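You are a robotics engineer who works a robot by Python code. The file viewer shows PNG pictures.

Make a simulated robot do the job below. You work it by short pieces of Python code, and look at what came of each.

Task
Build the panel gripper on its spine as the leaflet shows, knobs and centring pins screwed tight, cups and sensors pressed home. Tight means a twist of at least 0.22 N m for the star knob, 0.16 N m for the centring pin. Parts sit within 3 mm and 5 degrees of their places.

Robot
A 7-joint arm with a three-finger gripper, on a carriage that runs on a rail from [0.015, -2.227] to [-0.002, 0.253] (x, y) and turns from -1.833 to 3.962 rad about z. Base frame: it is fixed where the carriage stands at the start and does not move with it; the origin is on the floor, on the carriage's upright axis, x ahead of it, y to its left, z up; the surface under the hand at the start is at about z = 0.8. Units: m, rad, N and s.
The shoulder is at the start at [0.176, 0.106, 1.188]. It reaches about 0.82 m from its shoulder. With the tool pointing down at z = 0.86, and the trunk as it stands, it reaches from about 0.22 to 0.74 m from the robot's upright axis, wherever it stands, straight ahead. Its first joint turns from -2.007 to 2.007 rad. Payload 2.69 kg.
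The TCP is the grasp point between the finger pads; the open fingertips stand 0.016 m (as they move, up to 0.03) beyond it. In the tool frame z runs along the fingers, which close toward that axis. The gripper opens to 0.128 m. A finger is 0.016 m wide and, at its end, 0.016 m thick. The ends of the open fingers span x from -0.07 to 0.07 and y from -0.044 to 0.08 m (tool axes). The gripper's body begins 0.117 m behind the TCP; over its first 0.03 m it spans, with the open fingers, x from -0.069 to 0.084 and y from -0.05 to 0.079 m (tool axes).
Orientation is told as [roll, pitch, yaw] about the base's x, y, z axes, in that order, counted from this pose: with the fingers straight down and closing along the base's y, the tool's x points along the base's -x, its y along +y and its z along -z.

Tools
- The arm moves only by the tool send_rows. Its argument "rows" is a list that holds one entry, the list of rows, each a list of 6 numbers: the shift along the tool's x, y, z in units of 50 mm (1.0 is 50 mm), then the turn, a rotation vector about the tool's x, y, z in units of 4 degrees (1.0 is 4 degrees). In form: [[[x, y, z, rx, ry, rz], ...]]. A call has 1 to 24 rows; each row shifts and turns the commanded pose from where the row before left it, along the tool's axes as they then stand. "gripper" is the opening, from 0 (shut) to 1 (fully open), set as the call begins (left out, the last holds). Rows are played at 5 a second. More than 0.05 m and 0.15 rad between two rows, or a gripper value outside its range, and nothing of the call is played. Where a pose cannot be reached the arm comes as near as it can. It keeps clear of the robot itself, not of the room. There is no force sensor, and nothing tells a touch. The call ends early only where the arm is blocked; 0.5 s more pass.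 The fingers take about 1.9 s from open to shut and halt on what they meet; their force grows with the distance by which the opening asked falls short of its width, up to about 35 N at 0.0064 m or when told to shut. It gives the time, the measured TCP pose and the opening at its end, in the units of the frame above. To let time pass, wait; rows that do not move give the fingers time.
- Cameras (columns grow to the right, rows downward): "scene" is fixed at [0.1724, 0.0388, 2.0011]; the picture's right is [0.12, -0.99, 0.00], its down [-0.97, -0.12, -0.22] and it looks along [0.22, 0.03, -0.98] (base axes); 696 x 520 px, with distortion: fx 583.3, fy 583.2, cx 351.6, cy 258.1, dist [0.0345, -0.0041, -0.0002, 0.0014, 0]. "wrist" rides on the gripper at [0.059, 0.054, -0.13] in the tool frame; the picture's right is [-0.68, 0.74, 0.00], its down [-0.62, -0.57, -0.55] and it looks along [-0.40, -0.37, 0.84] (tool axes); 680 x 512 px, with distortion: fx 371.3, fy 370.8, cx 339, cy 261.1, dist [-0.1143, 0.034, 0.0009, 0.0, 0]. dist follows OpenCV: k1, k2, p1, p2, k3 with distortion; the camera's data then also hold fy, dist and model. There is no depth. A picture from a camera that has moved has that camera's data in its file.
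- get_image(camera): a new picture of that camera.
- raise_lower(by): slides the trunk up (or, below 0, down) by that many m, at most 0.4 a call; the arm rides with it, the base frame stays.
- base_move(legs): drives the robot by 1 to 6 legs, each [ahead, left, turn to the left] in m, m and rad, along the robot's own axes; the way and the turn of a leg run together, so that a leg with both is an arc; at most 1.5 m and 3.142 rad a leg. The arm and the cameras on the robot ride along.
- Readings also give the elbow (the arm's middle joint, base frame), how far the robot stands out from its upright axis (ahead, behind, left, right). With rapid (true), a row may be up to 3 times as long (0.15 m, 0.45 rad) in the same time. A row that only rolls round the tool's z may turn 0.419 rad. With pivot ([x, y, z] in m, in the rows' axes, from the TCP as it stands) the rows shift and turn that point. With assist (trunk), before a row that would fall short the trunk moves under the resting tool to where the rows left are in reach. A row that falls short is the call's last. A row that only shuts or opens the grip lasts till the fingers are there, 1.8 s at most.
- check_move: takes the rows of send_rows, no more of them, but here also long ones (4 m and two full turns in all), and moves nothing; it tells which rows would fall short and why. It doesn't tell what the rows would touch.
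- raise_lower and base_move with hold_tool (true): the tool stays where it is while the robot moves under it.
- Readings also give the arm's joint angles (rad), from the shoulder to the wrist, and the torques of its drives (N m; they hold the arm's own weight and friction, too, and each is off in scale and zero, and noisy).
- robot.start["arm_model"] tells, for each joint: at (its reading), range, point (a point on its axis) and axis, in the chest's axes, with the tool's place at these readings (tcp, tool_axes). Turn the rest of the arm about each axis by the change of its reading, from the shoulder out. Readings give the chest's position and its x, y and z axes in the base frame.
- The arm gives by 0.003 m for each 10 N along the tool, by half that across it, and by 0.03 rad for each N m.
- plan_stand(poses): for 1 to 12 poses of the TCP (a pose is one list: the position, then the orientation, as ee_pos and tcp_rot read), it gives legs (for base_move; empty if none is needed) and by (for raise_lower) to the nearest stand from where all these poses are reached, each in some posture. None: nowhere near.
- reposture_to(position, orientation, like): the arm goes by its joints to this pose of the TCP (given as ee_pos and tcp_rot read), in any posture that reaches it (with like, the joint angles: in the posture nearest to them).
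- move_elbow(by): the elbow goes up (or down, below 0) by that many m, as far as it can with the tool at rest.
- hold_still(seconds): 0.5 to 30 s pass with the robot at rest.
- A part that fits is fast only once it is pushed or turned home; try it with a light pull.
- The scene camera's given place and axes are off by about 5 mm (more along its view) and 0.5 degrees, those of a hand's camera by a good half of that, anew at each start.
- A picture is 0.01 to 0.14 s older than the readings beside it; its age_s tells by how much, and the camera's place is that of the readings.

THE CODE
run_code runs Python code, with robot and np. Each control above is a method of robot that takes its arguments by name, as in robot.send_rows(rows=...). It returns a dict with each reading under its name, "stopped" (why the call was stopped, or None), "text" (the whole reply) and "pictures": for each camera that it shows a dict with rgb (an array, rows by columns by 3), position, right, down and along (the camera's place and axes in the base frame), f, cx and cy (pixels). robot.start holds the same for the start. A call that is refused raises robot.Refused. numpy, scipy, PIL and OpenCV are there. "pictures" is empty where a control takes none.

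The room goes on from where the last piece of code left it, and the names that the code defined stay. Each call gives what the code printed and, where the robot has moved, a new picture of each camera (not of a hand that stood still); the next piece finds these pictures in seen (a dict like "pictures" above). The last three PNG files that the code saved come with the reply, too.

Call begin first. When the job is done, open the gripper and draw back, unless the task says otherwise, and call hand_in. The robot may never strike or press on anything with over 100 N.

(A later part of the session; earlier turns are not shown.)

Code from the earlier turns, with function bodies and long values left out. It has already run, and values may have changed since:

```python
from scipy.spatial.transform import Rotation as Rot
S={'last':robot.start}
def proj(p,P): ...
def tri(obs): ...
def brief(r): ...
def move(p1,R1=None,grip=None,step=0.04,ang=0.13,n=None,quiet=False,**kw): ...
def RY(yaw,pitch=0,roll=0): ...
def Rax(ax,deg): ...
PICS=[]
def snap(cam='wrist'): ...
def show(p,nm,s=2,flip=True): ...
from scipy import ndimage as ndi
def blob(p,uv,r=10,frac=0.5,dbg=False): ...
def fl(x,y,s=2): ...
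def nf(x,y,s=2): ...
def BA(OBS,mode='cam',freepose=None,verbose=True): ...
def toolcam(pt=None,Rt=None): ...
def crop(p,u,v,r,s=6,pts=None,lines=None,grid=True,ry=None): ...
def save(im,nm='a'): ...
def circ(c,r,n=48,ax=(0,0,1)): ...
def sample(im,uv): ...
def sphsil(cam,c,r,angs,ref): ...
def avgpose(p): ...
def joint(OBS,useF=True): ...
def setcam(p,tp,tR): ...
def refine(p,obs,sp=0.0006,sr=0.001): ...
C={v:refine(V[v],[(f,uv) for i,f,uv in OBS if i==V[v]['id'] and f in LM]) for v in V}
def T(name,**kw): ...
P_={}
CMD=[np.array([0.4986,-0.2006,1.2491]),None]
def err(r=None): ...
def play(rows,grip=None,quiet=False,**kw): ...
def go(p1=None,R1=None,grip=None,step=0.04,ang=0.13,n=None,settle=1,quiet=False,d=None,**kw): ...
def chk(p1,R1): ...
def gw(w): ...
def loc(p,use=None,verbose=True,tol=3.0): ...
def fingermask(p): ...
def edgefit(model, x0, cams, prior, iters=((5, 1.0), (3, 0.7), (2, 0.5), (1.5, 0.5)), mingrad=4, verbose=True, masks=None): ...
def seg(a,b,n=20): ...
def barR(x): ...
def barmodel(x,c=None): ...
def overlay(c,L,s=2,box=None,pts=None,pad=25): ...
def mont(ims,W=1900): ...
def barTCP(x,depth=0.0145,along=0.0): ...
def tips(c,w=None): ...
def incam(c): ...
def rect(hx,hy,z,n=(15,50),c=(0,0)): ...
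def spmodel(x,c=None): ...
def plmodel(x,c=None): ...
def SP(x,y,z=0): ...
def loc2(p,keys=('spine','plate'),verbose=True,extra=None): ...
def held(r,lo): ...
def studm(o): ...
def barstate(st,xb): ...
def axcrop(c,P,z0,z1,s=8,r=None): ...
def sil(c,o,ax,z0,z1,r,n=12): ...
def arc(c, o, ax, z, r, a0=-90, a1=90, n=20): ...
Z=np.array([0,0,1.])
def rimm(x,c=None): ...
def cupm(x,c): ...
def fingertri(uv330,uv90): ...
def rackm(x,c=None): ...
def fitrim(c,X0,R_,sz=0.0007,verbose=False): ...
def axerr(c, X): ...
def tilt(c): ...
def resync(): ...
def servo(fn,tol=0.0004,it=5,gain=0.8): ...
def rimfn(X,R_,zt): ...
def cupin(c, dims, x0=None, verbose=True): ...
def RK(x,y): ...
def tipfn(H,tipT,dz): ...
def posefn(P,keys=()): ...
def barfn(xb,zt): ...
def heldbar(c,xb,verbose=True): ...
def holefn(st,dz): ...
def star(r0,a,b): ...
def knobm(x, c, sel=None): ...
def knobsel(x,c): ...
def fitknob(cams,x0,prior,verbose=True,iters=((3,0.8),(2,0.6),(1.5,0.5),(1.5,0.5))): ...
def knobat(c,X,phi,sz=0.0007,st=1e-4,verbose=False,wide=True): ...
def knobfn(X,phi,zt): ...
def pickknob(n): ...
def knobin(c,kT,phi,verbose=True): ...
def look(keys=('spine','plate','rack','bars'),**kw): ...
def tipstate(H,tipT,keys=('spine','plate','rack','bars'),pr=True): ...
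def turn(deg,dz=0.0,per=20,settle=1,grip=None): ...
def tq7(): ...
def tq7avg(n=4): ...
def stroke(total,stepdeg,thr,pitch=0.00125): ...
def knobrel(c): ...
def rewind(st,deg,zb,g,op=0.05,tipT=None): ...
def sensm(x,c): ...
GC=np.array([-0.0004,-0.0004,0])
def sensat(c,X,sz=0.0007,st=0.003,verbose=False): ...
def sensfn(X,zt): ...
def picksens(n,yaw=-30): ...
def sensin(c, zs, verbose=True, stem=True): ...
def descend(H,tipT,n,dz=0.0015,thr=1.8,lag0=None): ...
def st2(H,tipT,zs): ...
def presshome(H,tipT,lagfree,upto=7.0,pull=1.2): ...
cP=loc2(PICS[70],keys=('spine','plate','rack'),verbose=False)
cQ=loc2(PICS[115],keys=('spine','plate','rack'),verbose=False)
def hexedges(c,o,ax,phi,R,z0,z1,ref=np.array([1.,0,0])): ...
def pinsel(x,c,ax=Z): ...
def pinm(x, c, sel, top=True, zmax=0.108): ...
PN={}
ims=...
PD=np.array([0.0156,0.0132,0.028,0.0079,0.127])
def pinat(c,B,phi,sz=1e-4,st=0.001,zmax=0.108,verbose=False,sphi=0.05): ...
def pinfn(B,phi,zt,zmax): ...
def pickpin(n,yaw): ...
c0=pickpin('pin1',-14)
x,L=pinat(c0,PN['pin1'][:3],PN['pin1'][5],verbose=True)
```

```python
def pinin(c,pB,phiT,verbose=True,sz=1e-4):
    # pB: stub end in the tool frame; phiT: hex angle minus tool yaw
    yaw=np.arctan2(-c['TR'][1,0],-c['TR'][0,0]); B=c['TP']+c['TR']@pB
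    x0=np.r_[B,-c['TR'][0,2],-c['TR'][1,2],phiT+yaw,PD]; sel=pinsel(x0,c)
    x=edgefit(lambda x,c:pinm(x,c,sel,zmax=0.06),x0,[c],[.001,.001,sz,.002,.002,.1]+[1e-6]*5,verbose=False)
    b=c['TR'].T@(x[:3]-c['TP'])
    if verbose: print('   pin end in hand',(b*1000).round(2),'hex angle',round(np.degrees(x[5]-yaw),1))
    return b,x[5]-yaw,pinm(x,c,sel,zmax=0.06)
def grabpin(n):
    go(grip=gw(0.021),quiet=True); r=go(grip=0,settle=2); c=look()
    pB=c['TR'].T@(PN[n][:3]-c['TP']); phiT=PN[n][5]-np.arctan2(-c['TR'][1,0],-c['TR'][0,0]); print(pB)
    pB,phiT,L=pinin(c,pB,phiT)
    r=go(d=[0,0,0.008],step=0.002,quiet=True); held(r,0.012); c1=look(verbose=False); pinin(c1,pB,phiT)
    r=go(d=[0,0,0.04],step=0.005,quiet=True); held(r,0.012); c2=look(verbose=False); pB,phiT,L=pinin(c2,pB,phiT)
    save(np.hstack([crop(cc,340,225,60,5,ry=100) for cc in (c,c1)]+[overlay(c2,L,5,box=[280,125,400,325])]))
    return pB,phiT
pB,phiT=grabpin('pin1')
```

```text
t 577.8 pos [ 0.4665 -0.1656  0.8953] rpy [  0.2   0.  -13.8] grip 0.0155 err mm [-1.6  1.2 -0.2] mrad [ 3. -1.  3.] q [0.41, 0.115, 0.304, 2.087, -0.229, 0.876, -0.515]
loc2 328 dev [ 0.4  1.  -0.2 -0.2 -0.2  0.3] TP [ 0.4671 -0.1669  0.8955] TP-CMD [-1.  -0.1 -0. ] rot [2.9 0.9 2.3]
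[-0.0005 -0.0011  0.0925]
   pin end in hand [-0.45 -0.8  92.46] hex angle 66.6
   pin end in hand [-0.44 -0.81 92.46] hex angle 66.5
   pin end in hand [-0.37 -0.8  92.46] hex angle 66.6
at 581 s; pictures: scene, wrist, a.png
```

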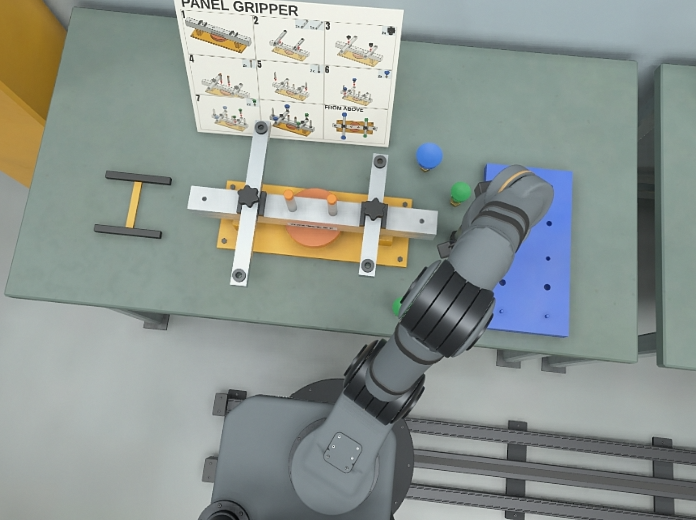

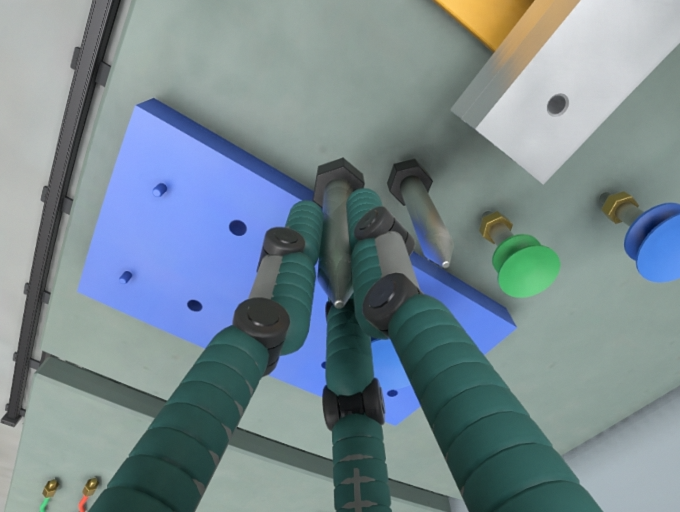

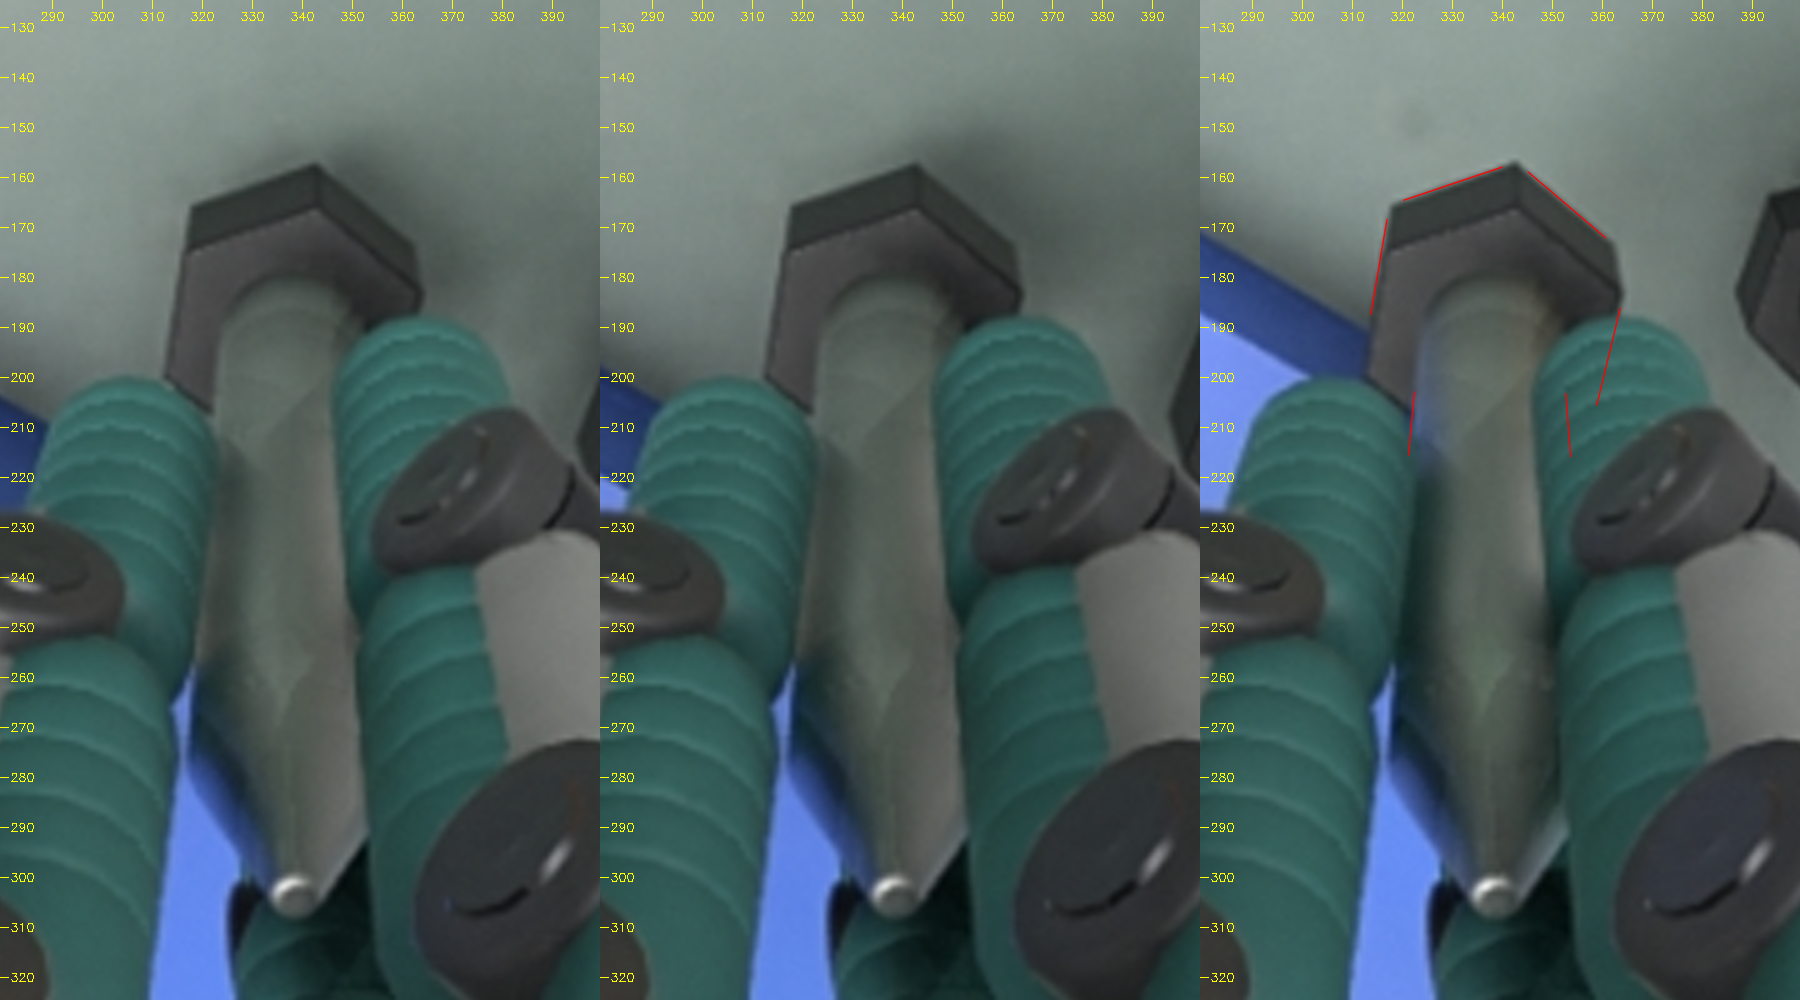

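```python
H=SP(0,0.215)
r=go(np.r_[CMD[0][:2],1.11],step=0.012,quiet=True); held(r,0.012)
r=go([0.49,H[1],1.11],RY(70),step=0.02,quiet=True); held(r,0.012)
r=go([H[0],H[1],1.05],RY(145),step=0.02); held(r,0.012); print([l for l in r['text'].split('\n') if 'allow' in l])
go(H+[0,0,0.008]-CMD[1]@pB,step=0.01); c=look(); pinin(c,pB,phiT); c=servo(tipfn(H,pB,0.003),tol=0.0004,gain=0.7,it=6)
save(crop(c,340,200,60,6))
e,lag,c,lag0=descend(H,pB,10,thr=2.2)
```

```text
t 593.7 pos [0.5162 0.3608 1.0496] rpy [  0.1  -0.1 145.1] grip 0.0155 err mm [-1.1  0.1 -0.4] mrad [-1.  2.  1.] q [-0.243, -0.496, 0.541, 0.997, -0.641, 1.96, -2.436]
["joints allow a turn about the tool's z of: [5.585, -0.524]"]
t 595.1 pos [0.5161 0.3606 1.0011] rpy [  0.1  -0.1 145. ] grip 0.0155 err mm [-1.   0.8 -2.1] mrad [-1.  2. -1.] q [-0.159, -0.604, 0.553, 1.178, -0.515, 1.693, -2.281]
loc2 331 dev [ 0.   0.4  1.9 -0.8 -0.2 -0.8] TP [0.5157 0.36   1.0009] TP-CMD [-1.4  0.1 -2.4] rot [-1.2  2.6  1.9]
   pin end in hand [-0.2  -0.63 92.46] hex angle 67.2
   servo [ 1.65 -0.01 -2.63] tilt mrad [-2.5 -1.3]
   servo [ 0.61  0.93 -1.45] tilt mrad [-2.5 -1.4]
   servo [ 0.46  0.29 -0.42] tilt mrad [-2.1 -1. ]
   servo [ 0.48  0.31 -0.46] tilt mrad [-2. -1.]
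   servo [-0.84  0.02  0.11] tilt mrad [-2.4 -0.9]
   servo [-0.06 -0.   -0.03] tilt mrad [-1.6 -1.2]
   tip-hole [0.1 0.  3.1] TP-CMD [-1.4 -0.9 -1.5] yaw 145.0 tq [-14.3, -6.53, -0.1, -0.2, -0.08] w 0.0155
   tip-hole [0.2 0.  1.2] TP-CMD [-1.2 -0.8 -1.9] yaw 145.0 tq [-14.49, -5.88, 0.0, -0.34, -0.01] w 0.0155
   tip-hole [-0.3  0.2  0.3] TP-CMD [-1.8 -0.8 -1.3] yaw 145.1 tq [-14.48, -6.12, -0.09, -0.29, -0.02] w 0.0155
   tip-hole [-0.2  0.3 -0.4] TP-CMD [-1.7 -0.7 -0.5] yaw 145.0 tq [-14.63, -6.13, -0.07, -0.34, 0.0] w 0.0155
   tip-hole [ 0.   0.4 -2.3] TP-CMD [-1.3 -0.6 -0.9] yaw 145.0 tq [-14.58, -5.99, -0.04, -0.35, 0.01] w 0.0155
   tip-hole [ 0.   0.5 -4. ] TP-CMD [-1.4 -0.4 -1.1] yaw 145.0 tq [-14.72, -6.22, -0.01, -0.31, -0.04] w 0.0155
   tip-hole [-0.1  0.5 -5.7] TP-CMD [-1.5 -0.5 -1.3] yaw 145.0 tq [-14.12, -6.39, -0.08, -0.2, -0.05] w 0.0155
   tip-hole [ 0.2  0.3 -6.9] TP-CMD [-1.4 -0.5 -1.1] yaw 145.0 tq [-14.28, -6.16, 0.2, 0.12, -0.1] w 0.0155
   tip-hole [ 0.2  0.4 -6.9] TP-CMD [-1.4 -0.5  0.5] yaw 145.0 tq [-12.58, -4.98, 0.27, 0.34, -0.06] w 0.0155
   tip-hole [ 0.3  0.5 -6.9] TP-CMD [-1.5 -0.5  2. ] yaw 145.0 tq [-10.83, -3.47, 0.33, 0.49, -0.07] w 0.0155
at 602 s; pictures: scene, wrist, a.png
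```

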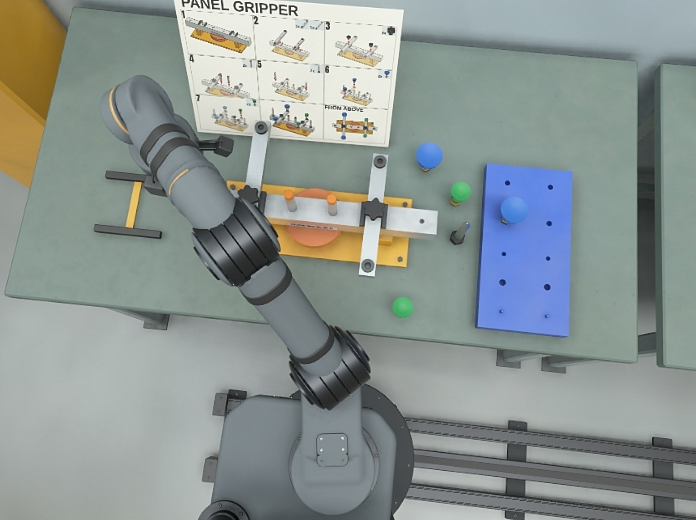

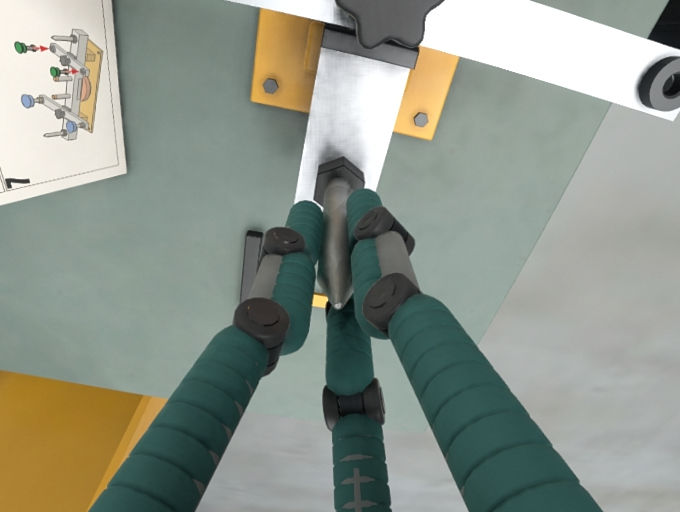

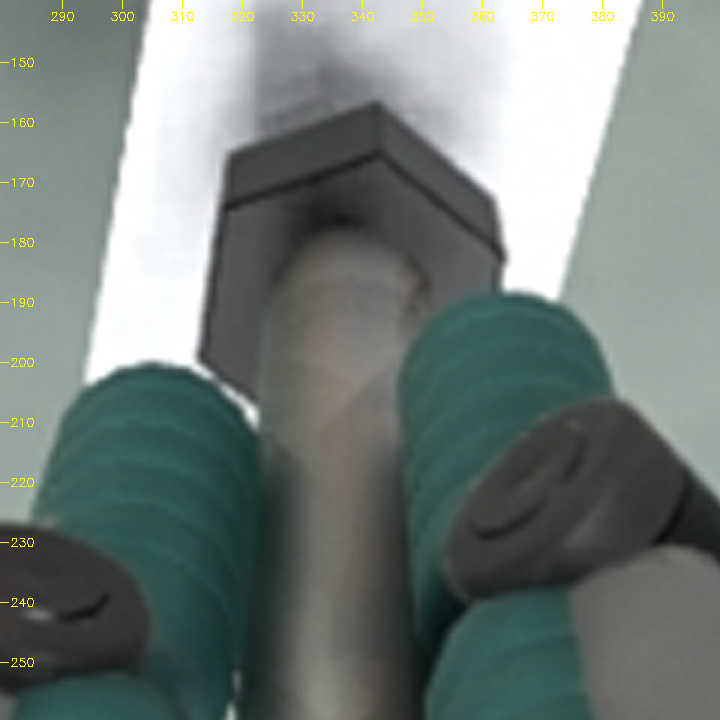

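```python
def firststroke(H,tipT,lagfree):
    for i in range(5):
        turn(60,per=15); e,lag,c=tipstate(H,tipT)
        if abs(tq7())>0.2: raise RuntimeError('torque')
    print(S['last']['joint angles'])
    z0=e[2]; go(d=[0,0,(lag[2]-lagfree+2.2)/1000],step=0.002,quiet=True); e,lag,c=tipstate(H,tipT)
    if e[2]-z0>0.9: raise RuntimeError('not caught')
    go(d=[0,0,-0.0022],step=0.002,quiet=True); return tipstate(H,tipT)
e,lag,c=firststroke(H,pB,lag0[2]); b,phiT,L=pinin(c,pB,phiT)
```

```text
tip-hole [ 0.7  0.1 -6.7] TP-CMD [-1.9 -0.5  2.2] yaw 85.2 tq [-11.91, -4.03, 0.37, 0.23, 0.01] w 0.0155
   tip-hole [ 0.4 -0.6 -6.7] TP-CMD [-2.1 -0.3  2.2] yaw 25.2 tq [-11.41, -4.38, 0.24, 0.44, 0.01] w 0.0155
   tip-hole [-0.1 -0.8 -7.3] TP-CMD [-1.6 -0.1  1.6] yaw -34.6 tq [-11.47, -4.12, 0.31, 0.29, 0.02] w 0.0155
   tip-hole [-0.5 -0.8 -8.2] TP-CMD [-1.4 -0.7  0.7] yaw -95.0 tq [-11.22, -4.42, 0.53, 0.14, 0.02] w 0.0155
   tip-hole [-0.5  0.3 -8.5] TP-CMD [-1.4 -0.6  0.4] yaw -155.0 tq [-11.89, -4.71, 0.32, 0.18, -0.01] w 0.0155
[-0.494, -0.147, 0.48, 1.361, -0.454, 1.545, 2.894]
   tip-hole [-0.8  0.2 -8.3] TP-CMD [-1.2 -0.6 -3.6] yaw -155.1 tq [-15.56, -7.19, 0.37, 0.14, -0.07] w 0.0155
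   tip-hole [-0.8  0.2 -8.3] TP-CMD [-1.3 -0.6 -1.4] yaw -155.0 tq [-14.33, -6.23, 0.38, -0.01, -0.03] w 0.0155
   pin end in hand [-0.01  0.08 92.46] hex angle 68.0
at 610 s; pictures: scene, wrist
```

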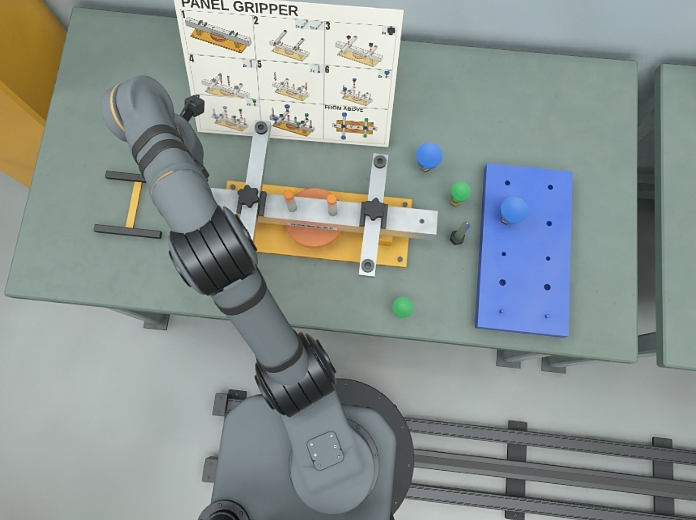

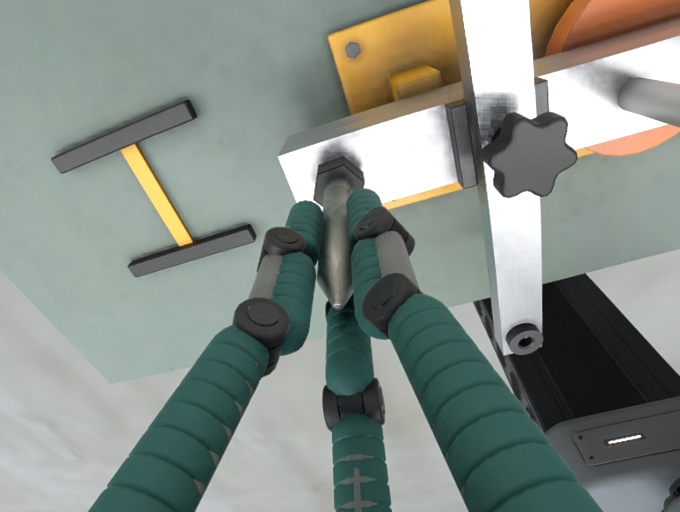

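```python
pB2=np.array([-0.0002,-0.0003,pB[2]])
def pinstrokes(H,c,phiT,steps,thr=0.12):
    for stp in steps:
        zb=(c['TP']+c['TR']@pB2-H)[2]-0.0002
        e,lag,c=rewind(H,300,zb,0.0,op=0.03,tipT=pB2); b,phiT,L=pinin(c,pB2,phiT)
        d,hit=stroke(300,stp,thr,pitch=0.0014); e,lag,c=tipstate(H,pB2); b,phiT,L=pinin(c,pB2,phiT)
        if hit: break
    return c,phiT,hit
c,phiT,hit=pinstrokes(H,c,phiT,[30,30,15])
```

```text
servo [ 0.89 -0.37 -0.82] tilt mrad [-4.3 -0.8]
   servo [-0.24 -0.52  0.21] tilt mrad [-3.4 -0. ]
   tip-hole [-0.2 -0.1 -9. ] TP-CMD [-1.8 -0.4 -1.5] yaw 145.1 tq [-13.75, -5.89, -0.09, -0.23, -0.01] w 0.0157
   pin end in hand [-0.16 -0.51 92.45] hex angle 67.7
turned 300 tq7 [0.03, 0.0, 0.0, 0.01, -0.04, -0.03, -0.1, 0.01, -0.02, -0.12] q7 2.896
   tip-hole [ -0.3  -0.3 -10.4] TP-CMD [-1.9 -0.5 -1.7] yaw -154.9 tq [-15.29, -6.87, 0.12, -0.07, -0.1] w 0.0157
   pin end in hand [-0.23 -0.16 92.46] hex angle 67.8
   servo [ 0.21  0.6  -1.14] tilt mrad [-3.1 -1.6]
   servo [-0.12  0.47 -0.06] tilt mrad [-4.  -1.6]
   tip-hole [ -0.2   0.  -10.8] TP-CMD [-2.1 -0.6 -1.4] yaw 145.2 tq [-13.72, -5.85, -0.51, -0.38, 0.01] w 0.0159
   pin end in hand [-0.27 -0.54 92.45] hex angle 67.5
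turned 300 tq7 [-0.1, -0.06, -0.07, 0.02, -0.01, 0.0, -0.03, -0.06, 0.0, 0.03] q7 2.897
   tip-hole [ -0.6  -0.1 -12.1] TP-CMD [-2.2 -0.8 -1.5] yaw -154.9 tq [-15.55, -7.92, -0.23, -0.85, -0.12] w 0.0159
   pin end in hand [-0.34 -0.14 92.45] hex angle 67.9
   servo [-0.71 -0.44 -0.76] tilt mrad [-3.1  0.1]
   servo [-0.11  0.73 -0.18] tilt mrad [-1.7 -0.3]
   servo [-0.05 -0.14 -0.17] tilt mrad [-2.  -0.3]
   tip-hole [ -0.    0.1 -12.4] TP-CMD [-1.4 -0.8 -1.1] yaw 145.3 tq [-13.87, -5.98, -0.13, -0.29, 0.01] w 0.0155
   pin end in hand [-0.46 -0.46 92.46] hex angle 67.7
turned 300 tq7 [-0.06, -0.05, 0.04, 0.0, 0.0, 0.03, 0.01, -0.07, 0.02, 0.01, -0.09, 0.04, 0.01, 0.04, 0.08, 0.02, 0.02, -0.04, -0.06, 0.0] q7 2.913
   tip-hole [ -0.1  -0.  -13.6] TP-CMD [-1.6 -1.1 -1.2] yaw -154.9 tq [-13.74, -5.75, 0.17, 0.27, -0.04] w 0.0155
   pin end in hand [-0.64 -0.24 92.45] hex angle 67.4
at 667 s; pictures: scene, wrist
```

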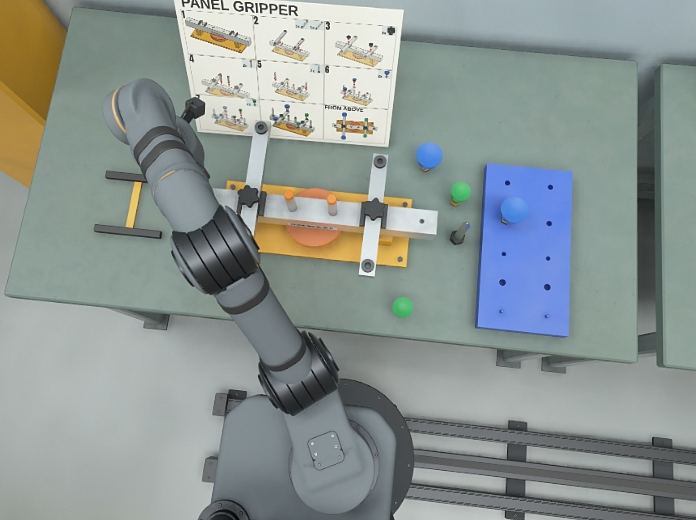

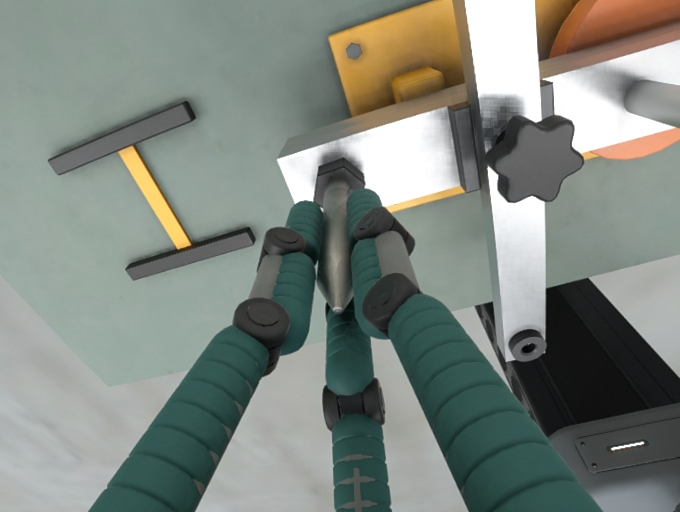

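```python
def stroke(total,stepdeg,thr,pitch=0.00125):
    done=0; log=[]
    while done<total-1e-6:
        turn(stepdeg,dz=pitch*stepdeg/360 if stepdeg<=8.4 else 0,per=15); done+=stepdeg; log.append(tq7())
        if tq7()>thr: break
        if stepdeg>8.4 and done%60==0: go(d=[0,0,-pitch/6],quiet=True,settle=0)
    print('turned',done,'tq7',log,'q7',S['last']['joint angles'][6]); return done,log[-1]>thr
e,lag,c=rewind(H,305,-0.0125,0.0,op=0.03,tipT=pB2); b,phiT,L=pinin(c,pB2,phiT-np.radians(5)); print(S['last']['joint angles'])
d,hit=stroke(304,8,0.27,pitch=0.0012); e,lag,c=tipstate(H,pB2); b,phiT,L=pinin(c,pB2,phiT)
```

```text
servo [ 1.36 -0.65  0.73] tilt mrad [-5.4  0.4]
   servo [-0.39  0.34 -0.26] tilt mrad [-3.9 -0.2]
   tip-hole [ -0.4   0.1 -12.5] TP-CMD [-2.6 -0.4 -0.5] yaw 150.2 tq [-13.67, -5.71, -0.35, -0.31, -0.08] w 0.0156
   pin end in hand [-0.11 -0.46 92.46] hex angle 62.8
[-0.131, -0.637, 0.576, 1.215, -0.48, 1.618, -2.337]
turned 240 tq7 [0.0, -0.01, 0.04, 0.02, 0.02, -0.01, 0.02, 0.0, -0.09, 0.01, 0.03, 0.02, -0.11, 0.03, -0.09, 0.02, 0.03, 0.02, 0.0, 0.03, 0.01, 0.02, 0.01, 0.03, 0.02, 0.02, 0.05, 0.16, 0.2, 0.29] q7 1.791
   tip-hole [ -0.4  -0.6 -13.3] TP-CMD [-2.2 -0.6 -0.6] yaw -89.2 tq [-15.85, -7.89, -0.13, -0.77, 0.29] w 0.0156
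   pin end in hand [-0.57 -0.09 92.45] hex angle 64.8
at 691 s; pictures: scene, wrist
```

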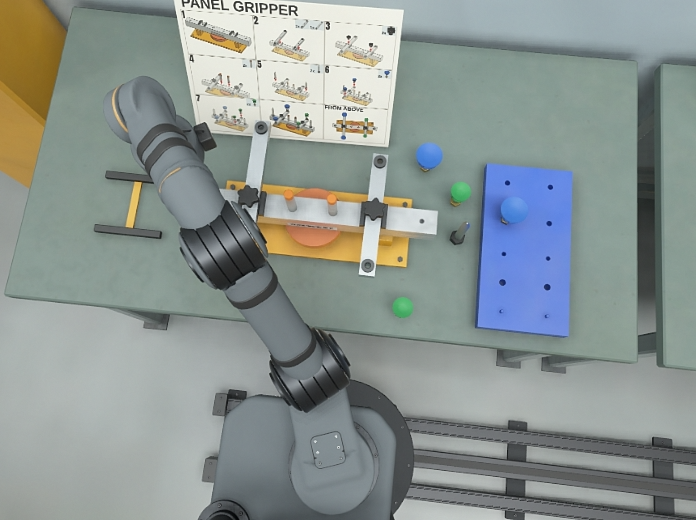

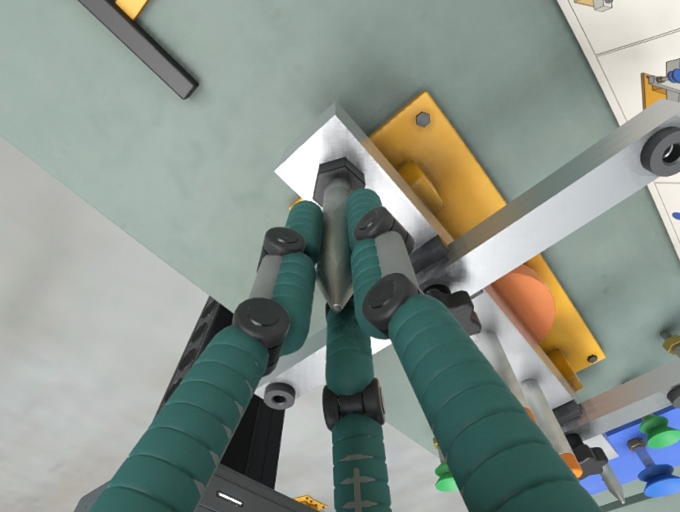

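```python
go(grip=gw(0.034),settle=2,quiet=True); go(d=[0,0,0.075],step=0.008,quiet=True); go(d=[0,0,0.04],step=0.015,quiet=True); C['U4']=look()
go([0.49,0.1,1.1],RY(-50),quiet=True); go([0.51,-0.15,1.06],RY(-24),quiet=True)
c0=pickpin('pin2',-24); x,L=pinat(c0,PN['pin2'][:3],PN['pin2'][5],verbose=True); save(overlay(c0,L,6,pad=40))
```

```text
loc2 372 dev [-0.2  0.5 -1.1 -0.5  0.2 -0.2] TP [0.5188 0.3595 1.0985] TP-CMD [-1.1 -1.3  1.1] rot [2.5 2.3 4.2]
   servo [1.28 1.64 0.53] tilt mrad [-5.7 -1.2]
   servo [ 0.21  0.14 -0.43] tilt mrad [-4.3 -1.3]
   servo [-0.47 -0.21 -0.69] tilt mrad [-5.5 -1. ]
   servo [-1.54 -0.7  -0.5 ] tilt mrad [-4.8 -0.3]
   servo [ 0.04 -0.55 -1.29] tilt mrad [-3.4 -0.9]
   servo [-0.08  0.46 -0.23] tilt mrad [-4.  -0.4]
   servo [-0.03  0.52  0.74] tilt mrad [-3.7 -0.9]
   servo [ 0.    0.47 -0.33] tilt mrad [-3.3 -1.1]
   servo [-0.04  0.47 -0.24] tilt mrad [-3.4 -0.9]
fit [ 0.518  -0.1535  0.803  -0.0001 -0.0001  0.8484  0.0156  0.0132  0.028   0.0079  0.127 ] sd [0.0001 0.0001 0.0001 0.0009 0.001  0.0181 0.     0.     0.     0.     0.    ] n 62 med px 0.1050154811822471
at 708 s; pictures: scene, wrist, a.png
```

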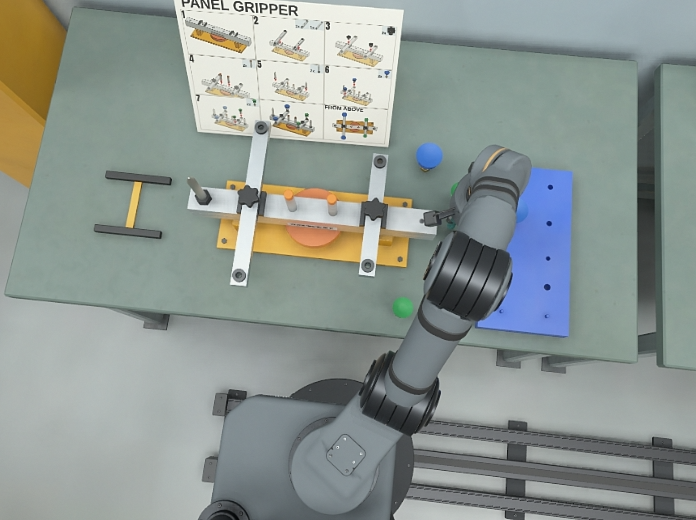

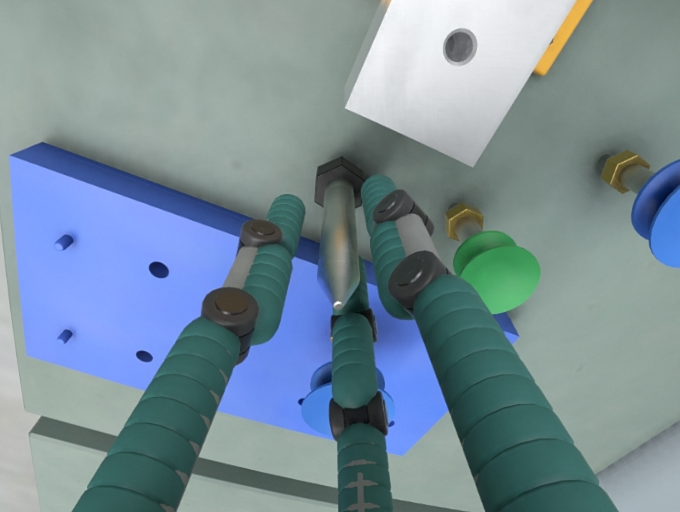

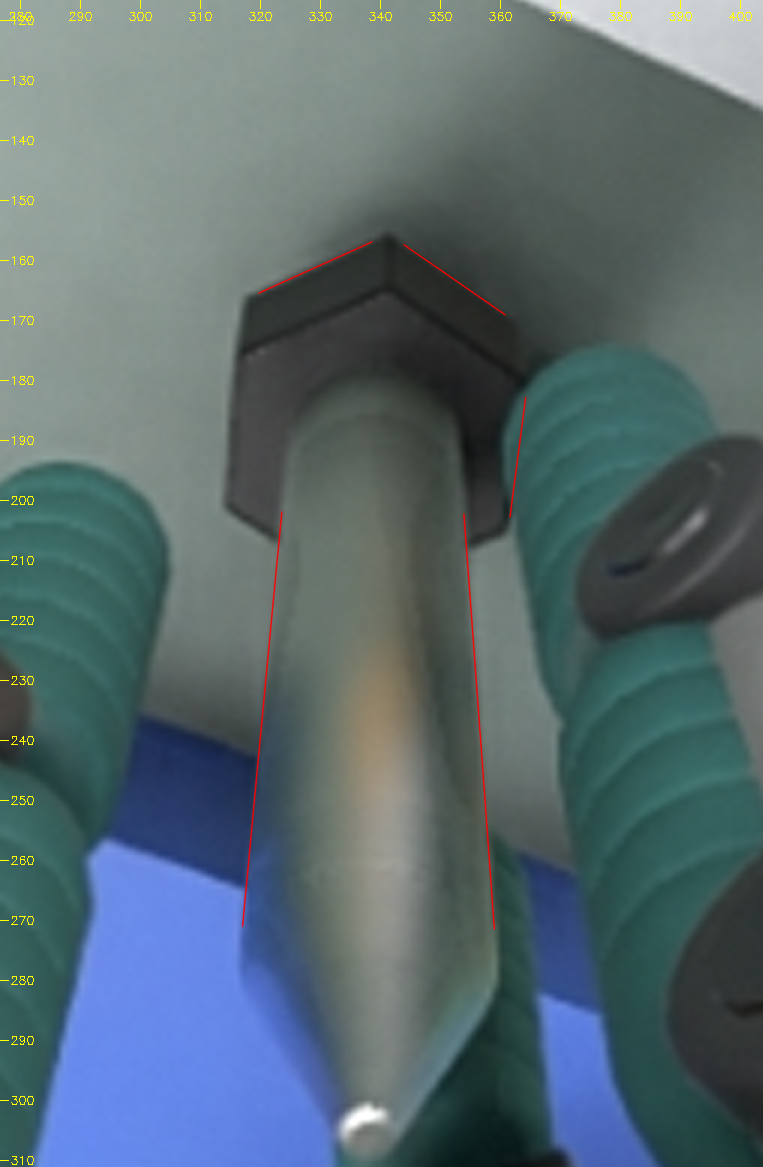

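```python
pB,phiT=grabpin('pin2')
H=SP(0,-0.215)
r=go(np.r_[CMD[0][:2],1.03],step=0.01,quiet=True); held(r,0.012)
r=go([H[0],H[1]-0.03,1.03],RY(108),step=0.02); held(r,0.012); print([l for l in r['text'].split('\n') if 'allow' in l])
r=go([H[0],H[1],1.025],quiet=True)
go(H+[0,0,0.007]-CMD[1]@pB,step=0.008); c=look(); pinin(c,pB,phiT); c=servo(tipfn(H,pB,0.003),tol=0.0004,gain=0.7,it=6)
e,lag,c,lag0=descend(H,pB,10,thr=2.2)
```

```text
t 710.6 pos [ 0.5181 -0.1517  0.8951] rpy [ -0.2   0.3 -23.9] grip 0.0155 err mm [-0.1  0.2  0.6] mrad [-2.  6.  2.] q [0.614, -0.293, 0.429, 1.871, -0.267, 0.986, -0.166]
loc2 382 dev [ 1.3 -1.1  1.2 -0.7 -0.8 -0.4] TP [ 0.5177 -0.153   0.8952] TP-CMD [-0.5 -1.1  0.7] rot [-0.9  4.2  3.9]
[-0.0009  0.0001  0.0922]
   pin end in hand [-0.42 -0.2  92.15] hex angle 72.2
   pin end in hand [-0.4  -0.22 92.15] hex angle 72.0
   pin end in hand [-0.35 -0.13 92.15] hex angle 72.0
t 720.1 pos [ 0.5199 -0.0975  1.0304] rpy [  0.1   0.1 108.2] grip 0.0155 err mm [-0.6  1.8  0.4] mrad [-2.  0.  3.] q [0.737, -0.62, 0.271, 1.511, -0.49, 1.627, -2.491]
["joints allow a turn about the tool's z of: [5.76, -0.524]"]
t 721.8 pos [ 0.5205 -0.0692  1.0021] rpy [  0.1   0.1 108.1] grip 0.0155 err mm [0.  0.5 0.2] mrad [-2.  2.  1.] q [0.714, -0.672, 0.271, 1.637, -0.424, 1.468, -2.351]
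loc2 385 dev [ 3.2 -4.2  0.1 -1.  -0.7 -1.3] TP [ 0.5195 -0.0702  1.0006] TP-CMD [-0.9 -0.6 -1.3] rot [ 1.7 -1.2  1.5]
   pin end in hand [-0.32 -0.05 92.15] hex angle 71.9
   servo [ 0.82  0.41 -2.64] tilt mrad [1.2 1.8]
   servo [-0.21  0.15 -0.65] tilt mrad [0.1 1.7]
   tip-hole [ 0.2 -0.2  3.7] TP-CMD [-0.4 -0.6 -1.5] yaw 108.1 tq [-11.18, -6.36, -0.09, -0.29, -0.03] w 0.0155
   tip-hole [ 0.4 -0.1  3.2] TP-CMD [-0.3 -0.6 -0.4] yaw 108.1 tq [-10.66, -5.85, -0.05, -0.32, 0.0] w 0.0155
   tip-hole [-0.5 -0.4  1.2] TP-CMD [-1.2 -0.8 -0.9] yaw 108.2 tq [-11.08, -6.45, -0.11, -0.21, -0.08] w 0.0155
   tip-hole [-0.3 -0.5 -0.3] TP-CMD [-1.  -0.9 -1. ] yaw 108.2 tq [-11.02, -5.79, -0.07, -0.31, 0.01] w 0.0155
   tip-hole [-0.1 -0.5 -1.1] TP-CMD [-0.7 -0.9 -0.2] yaw 108.1 tq [-10.76, -5.98, -0.04, -0.36, -0.01] w 0.0155
   tip-hole [-0.  -0.5 -3.1] TP-CMD [-0.7 -0.9 -0.8] yaw 108.1 tq [-11.18, -6.05, -0.06, -0.28, -0.02] w 0.0155
   tip-hole [ 0.3 -0.5 -4.8] TP-CMD [-0.5 -1.  -1. ] yaw 108.1 tq [-11.04, -5.88, -0.06, -0.32, -0.01] w 0.0155
   tip-hole [ 0.4 -0.4 -6.4] TP-CMD [-0.3 -0.9 -1.1] yaw 108.1 tq [-10.58, -6.1, -0.07, -0.25, -0.1] w 0.0155
   tip-hole [-0.4  0.2 -7.4] TP-CMD [-1.  -0.3 -0.5] yaw 108.1 tq [-11.07, -7.13, -0.12, -0.5, -0.09] w 0.0155
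   tip-hole [-0.3  0.2 -7.4] TP-CMD [-1.  -0.4  0.9] yaw 108.1 tq [-9.32, -5.23, -0.6, -0.84, -0.01] w 0.0155
at 727 s; pictures: scene, wrist, a.png
```

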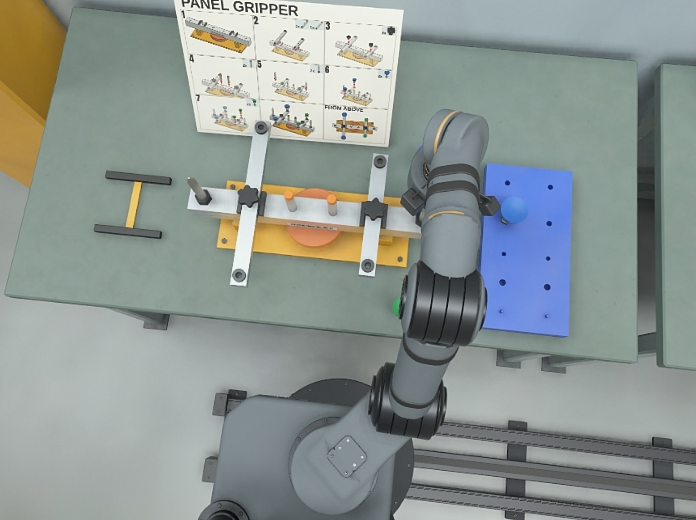

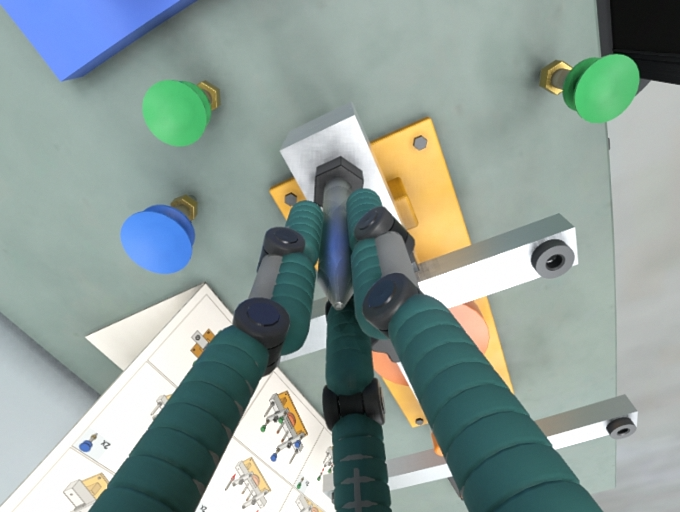

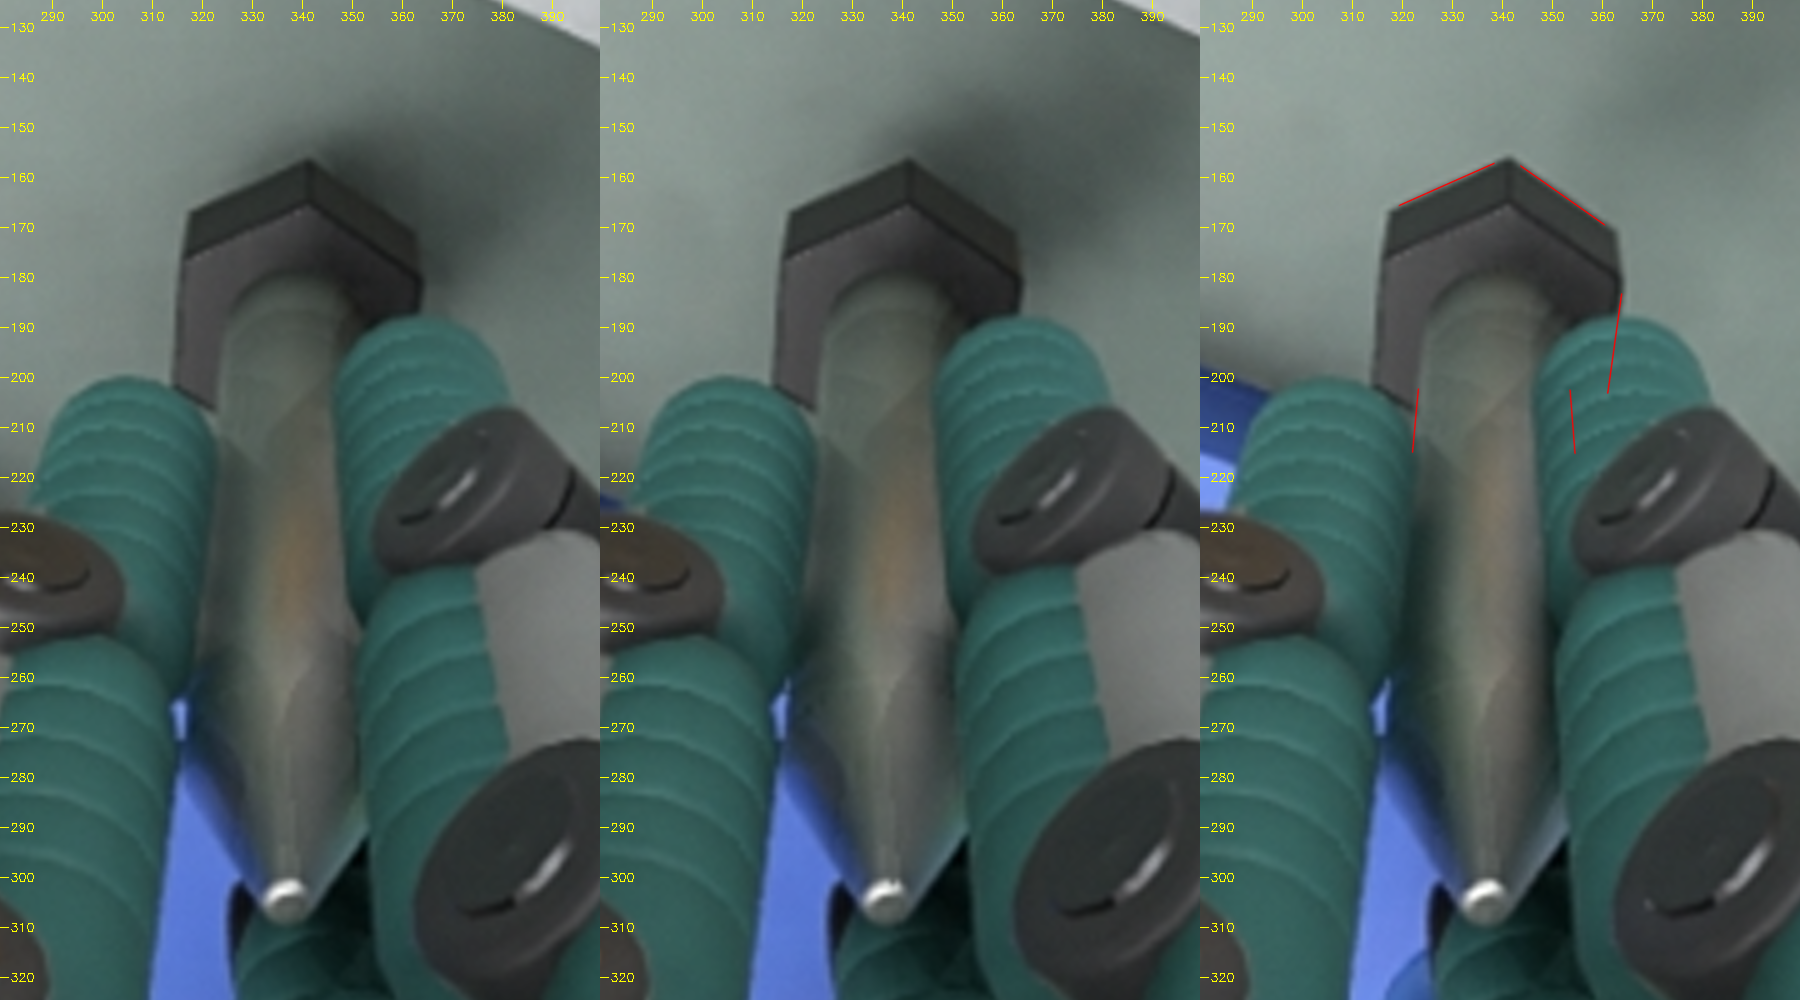

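```python
go(d=[0,0,-0.001],quiet=True)
e,lag,c=firststroke(H,pB,-0.9); b,phiT,L=pinin(c,pB,phiT)
pB2=np.array([-0.0002,-0.0003,pB[2]])
c,phiT,hit=pinstrokes(H,c,phiT,[30,30,15])
```

```text
tip-hole [ 0.1  0.2 -7.1] TP-CMD [-1.  -0.2  2.2] yaw 48.1 tq [-9.59, -5.68, -0.23, -0.75, 0.01] w 0.0155
   tip-hole [ 0.3  0.1 -7. ] TP-CMD [-0.8  0.3  2.4] yaw -12.0 tq [-8.82, -5.83, -0.12, -0.8, -0.01] w 0.0155
   tip-hole [ 0.3 -0.3 -8.1] TP-CMD [-0.4  0.3  1.3] yaw -72.0 tq [-8.59, -4.92, -0.35, -0.4, 0.0] w 0.0155
   tip-hole [-0.2 -0.1 -8.2] TP-CMD [-0.8  0.5  1.2] yaw -132.2 tq [-8.69, -5.1, -0.23, -0.45, -0.01] w 0.0155
   tip-hole [-0.4 -0.2 -7.5] TP-CMD [-1.  -0.2  1.8] yaw 167.9 tq [-9.34, -6.07, -0.52, -0.65, -0.11] w 0.0155
[0.141, 0.159, 0.204, 1.796, -0.38, 1.346, 2.672]
   tip-hole [-0.3 -0.2 -7.7] TP-CMD [-0.9 -0.2 -3.3] yaw 168.2 tq [-13.09, -8.69, -0.15, -0.79, -0.08] w 0.0155
   tip-hole [-0.3 -0.2 -7.6] TP-CMD [-1.  -0.2 -1. ] yaw 168.2 tq [-11.65, -8.26, -0.16, -0.79, -0.07] w 0.0155
   pin end in hand [-0.   -0.21 92.15] hex angle 72.7
   servo [ 0.05 -0.05 -1.33] tilt mrad [0.8 3.2]
   servo [-0.11  0.23 -0.24] tilt mrad [1.1 3.8]
   tip-hole [-0.3  0.3 -7.7] TP-CMD [-1.2 -0.3 -0.2] yaw 108.2 tq [-10.37, -5.61, -0.53, -0.37, -0.06] w 0.0155
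   pin end in hand [ 0.45 -0.11 92.15] hex angle 72.6
turned 300 tq7 [0.02, 0.06, -0.02, 0.01, 0.02, 0.0, 0.01, -0.03, 0.01, 0.01] q7 2.677
   tip-hole [-0.3  0.1 -7.8] TP-CMD [-1.1 -0.3  0.9] yaw 167.8 tq [-8.89, -6.18, -0.91, -0.99, -0.06] w 0.0155
   pin end in hand [ 0.35  0.05 92.15] hex angle 72.3
   servo [-0.82  0.31  0.58] tilt mrad [4.7 2. ]
   servo [0.19 0.24 0.53] tilt mrad [5.  2.1]
   tip-hole [-0.   0.3 -8.8] TP-CMD [-0.6 -0.4 -0.5] yaw 108.2 tq [-10.25, -5.57, -0.3, -0.3, -0.04] w 0.0156
   pin end in hand [ 0.35  0.   92.15] hex angle 71.8
turned 300 tq7 [0.01, 0.02, -0.03, 0.01, -0.08, -0.1, 0.01, 0.0, -0.02, -0.04] q7 2.681
   tip-hole [-0.2  0.2 -9. ] TP-CMD [-0.6 -0.3  0.4] yaw 167.8 tq [-11.5, -6.44, -0.44, -0.21, -0.1] w 0.0157
   pin end in hand [ 0.32  0.02 92.15] hex angle 71.9
   servo [-0.14  0.33 -0.2 ] tilt mrad [ 5.3 -0.7]
   tip-hole [ 0.2 -0.1 -9.2] TP-CMD [-0.6 -0.5  0.2] yaw 108.2 tq [-10.73, -5.41, -0.3, -0.23, 0.02] w 0.0156
   pin end in hand [ 0.16  0.21 92.15] hex angle 72.4
turned 300 tq7 [0.04, 0.01, 0.07, 0.01, -0.01, 0.01, 0.01, 0.01, 0.0, 0.03, 0.02, 0.02, 0.01, 0.01, -0.05, -0.07, 0.0, -0.03, 0.0, -0.01] q7 2.67
   tip-hole [-0.   0.2 -9.5] TP-CMD [-0.3 -0.4  1.1] yaw 168.2 tq [-9.36, -4.92, -0.68, -0.32, -0.09] w 0.0156
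   pin end in hand [ 0.33  0.28 92.15] hex angle 72.2
at 790 s; pictures: scene, wrist
```

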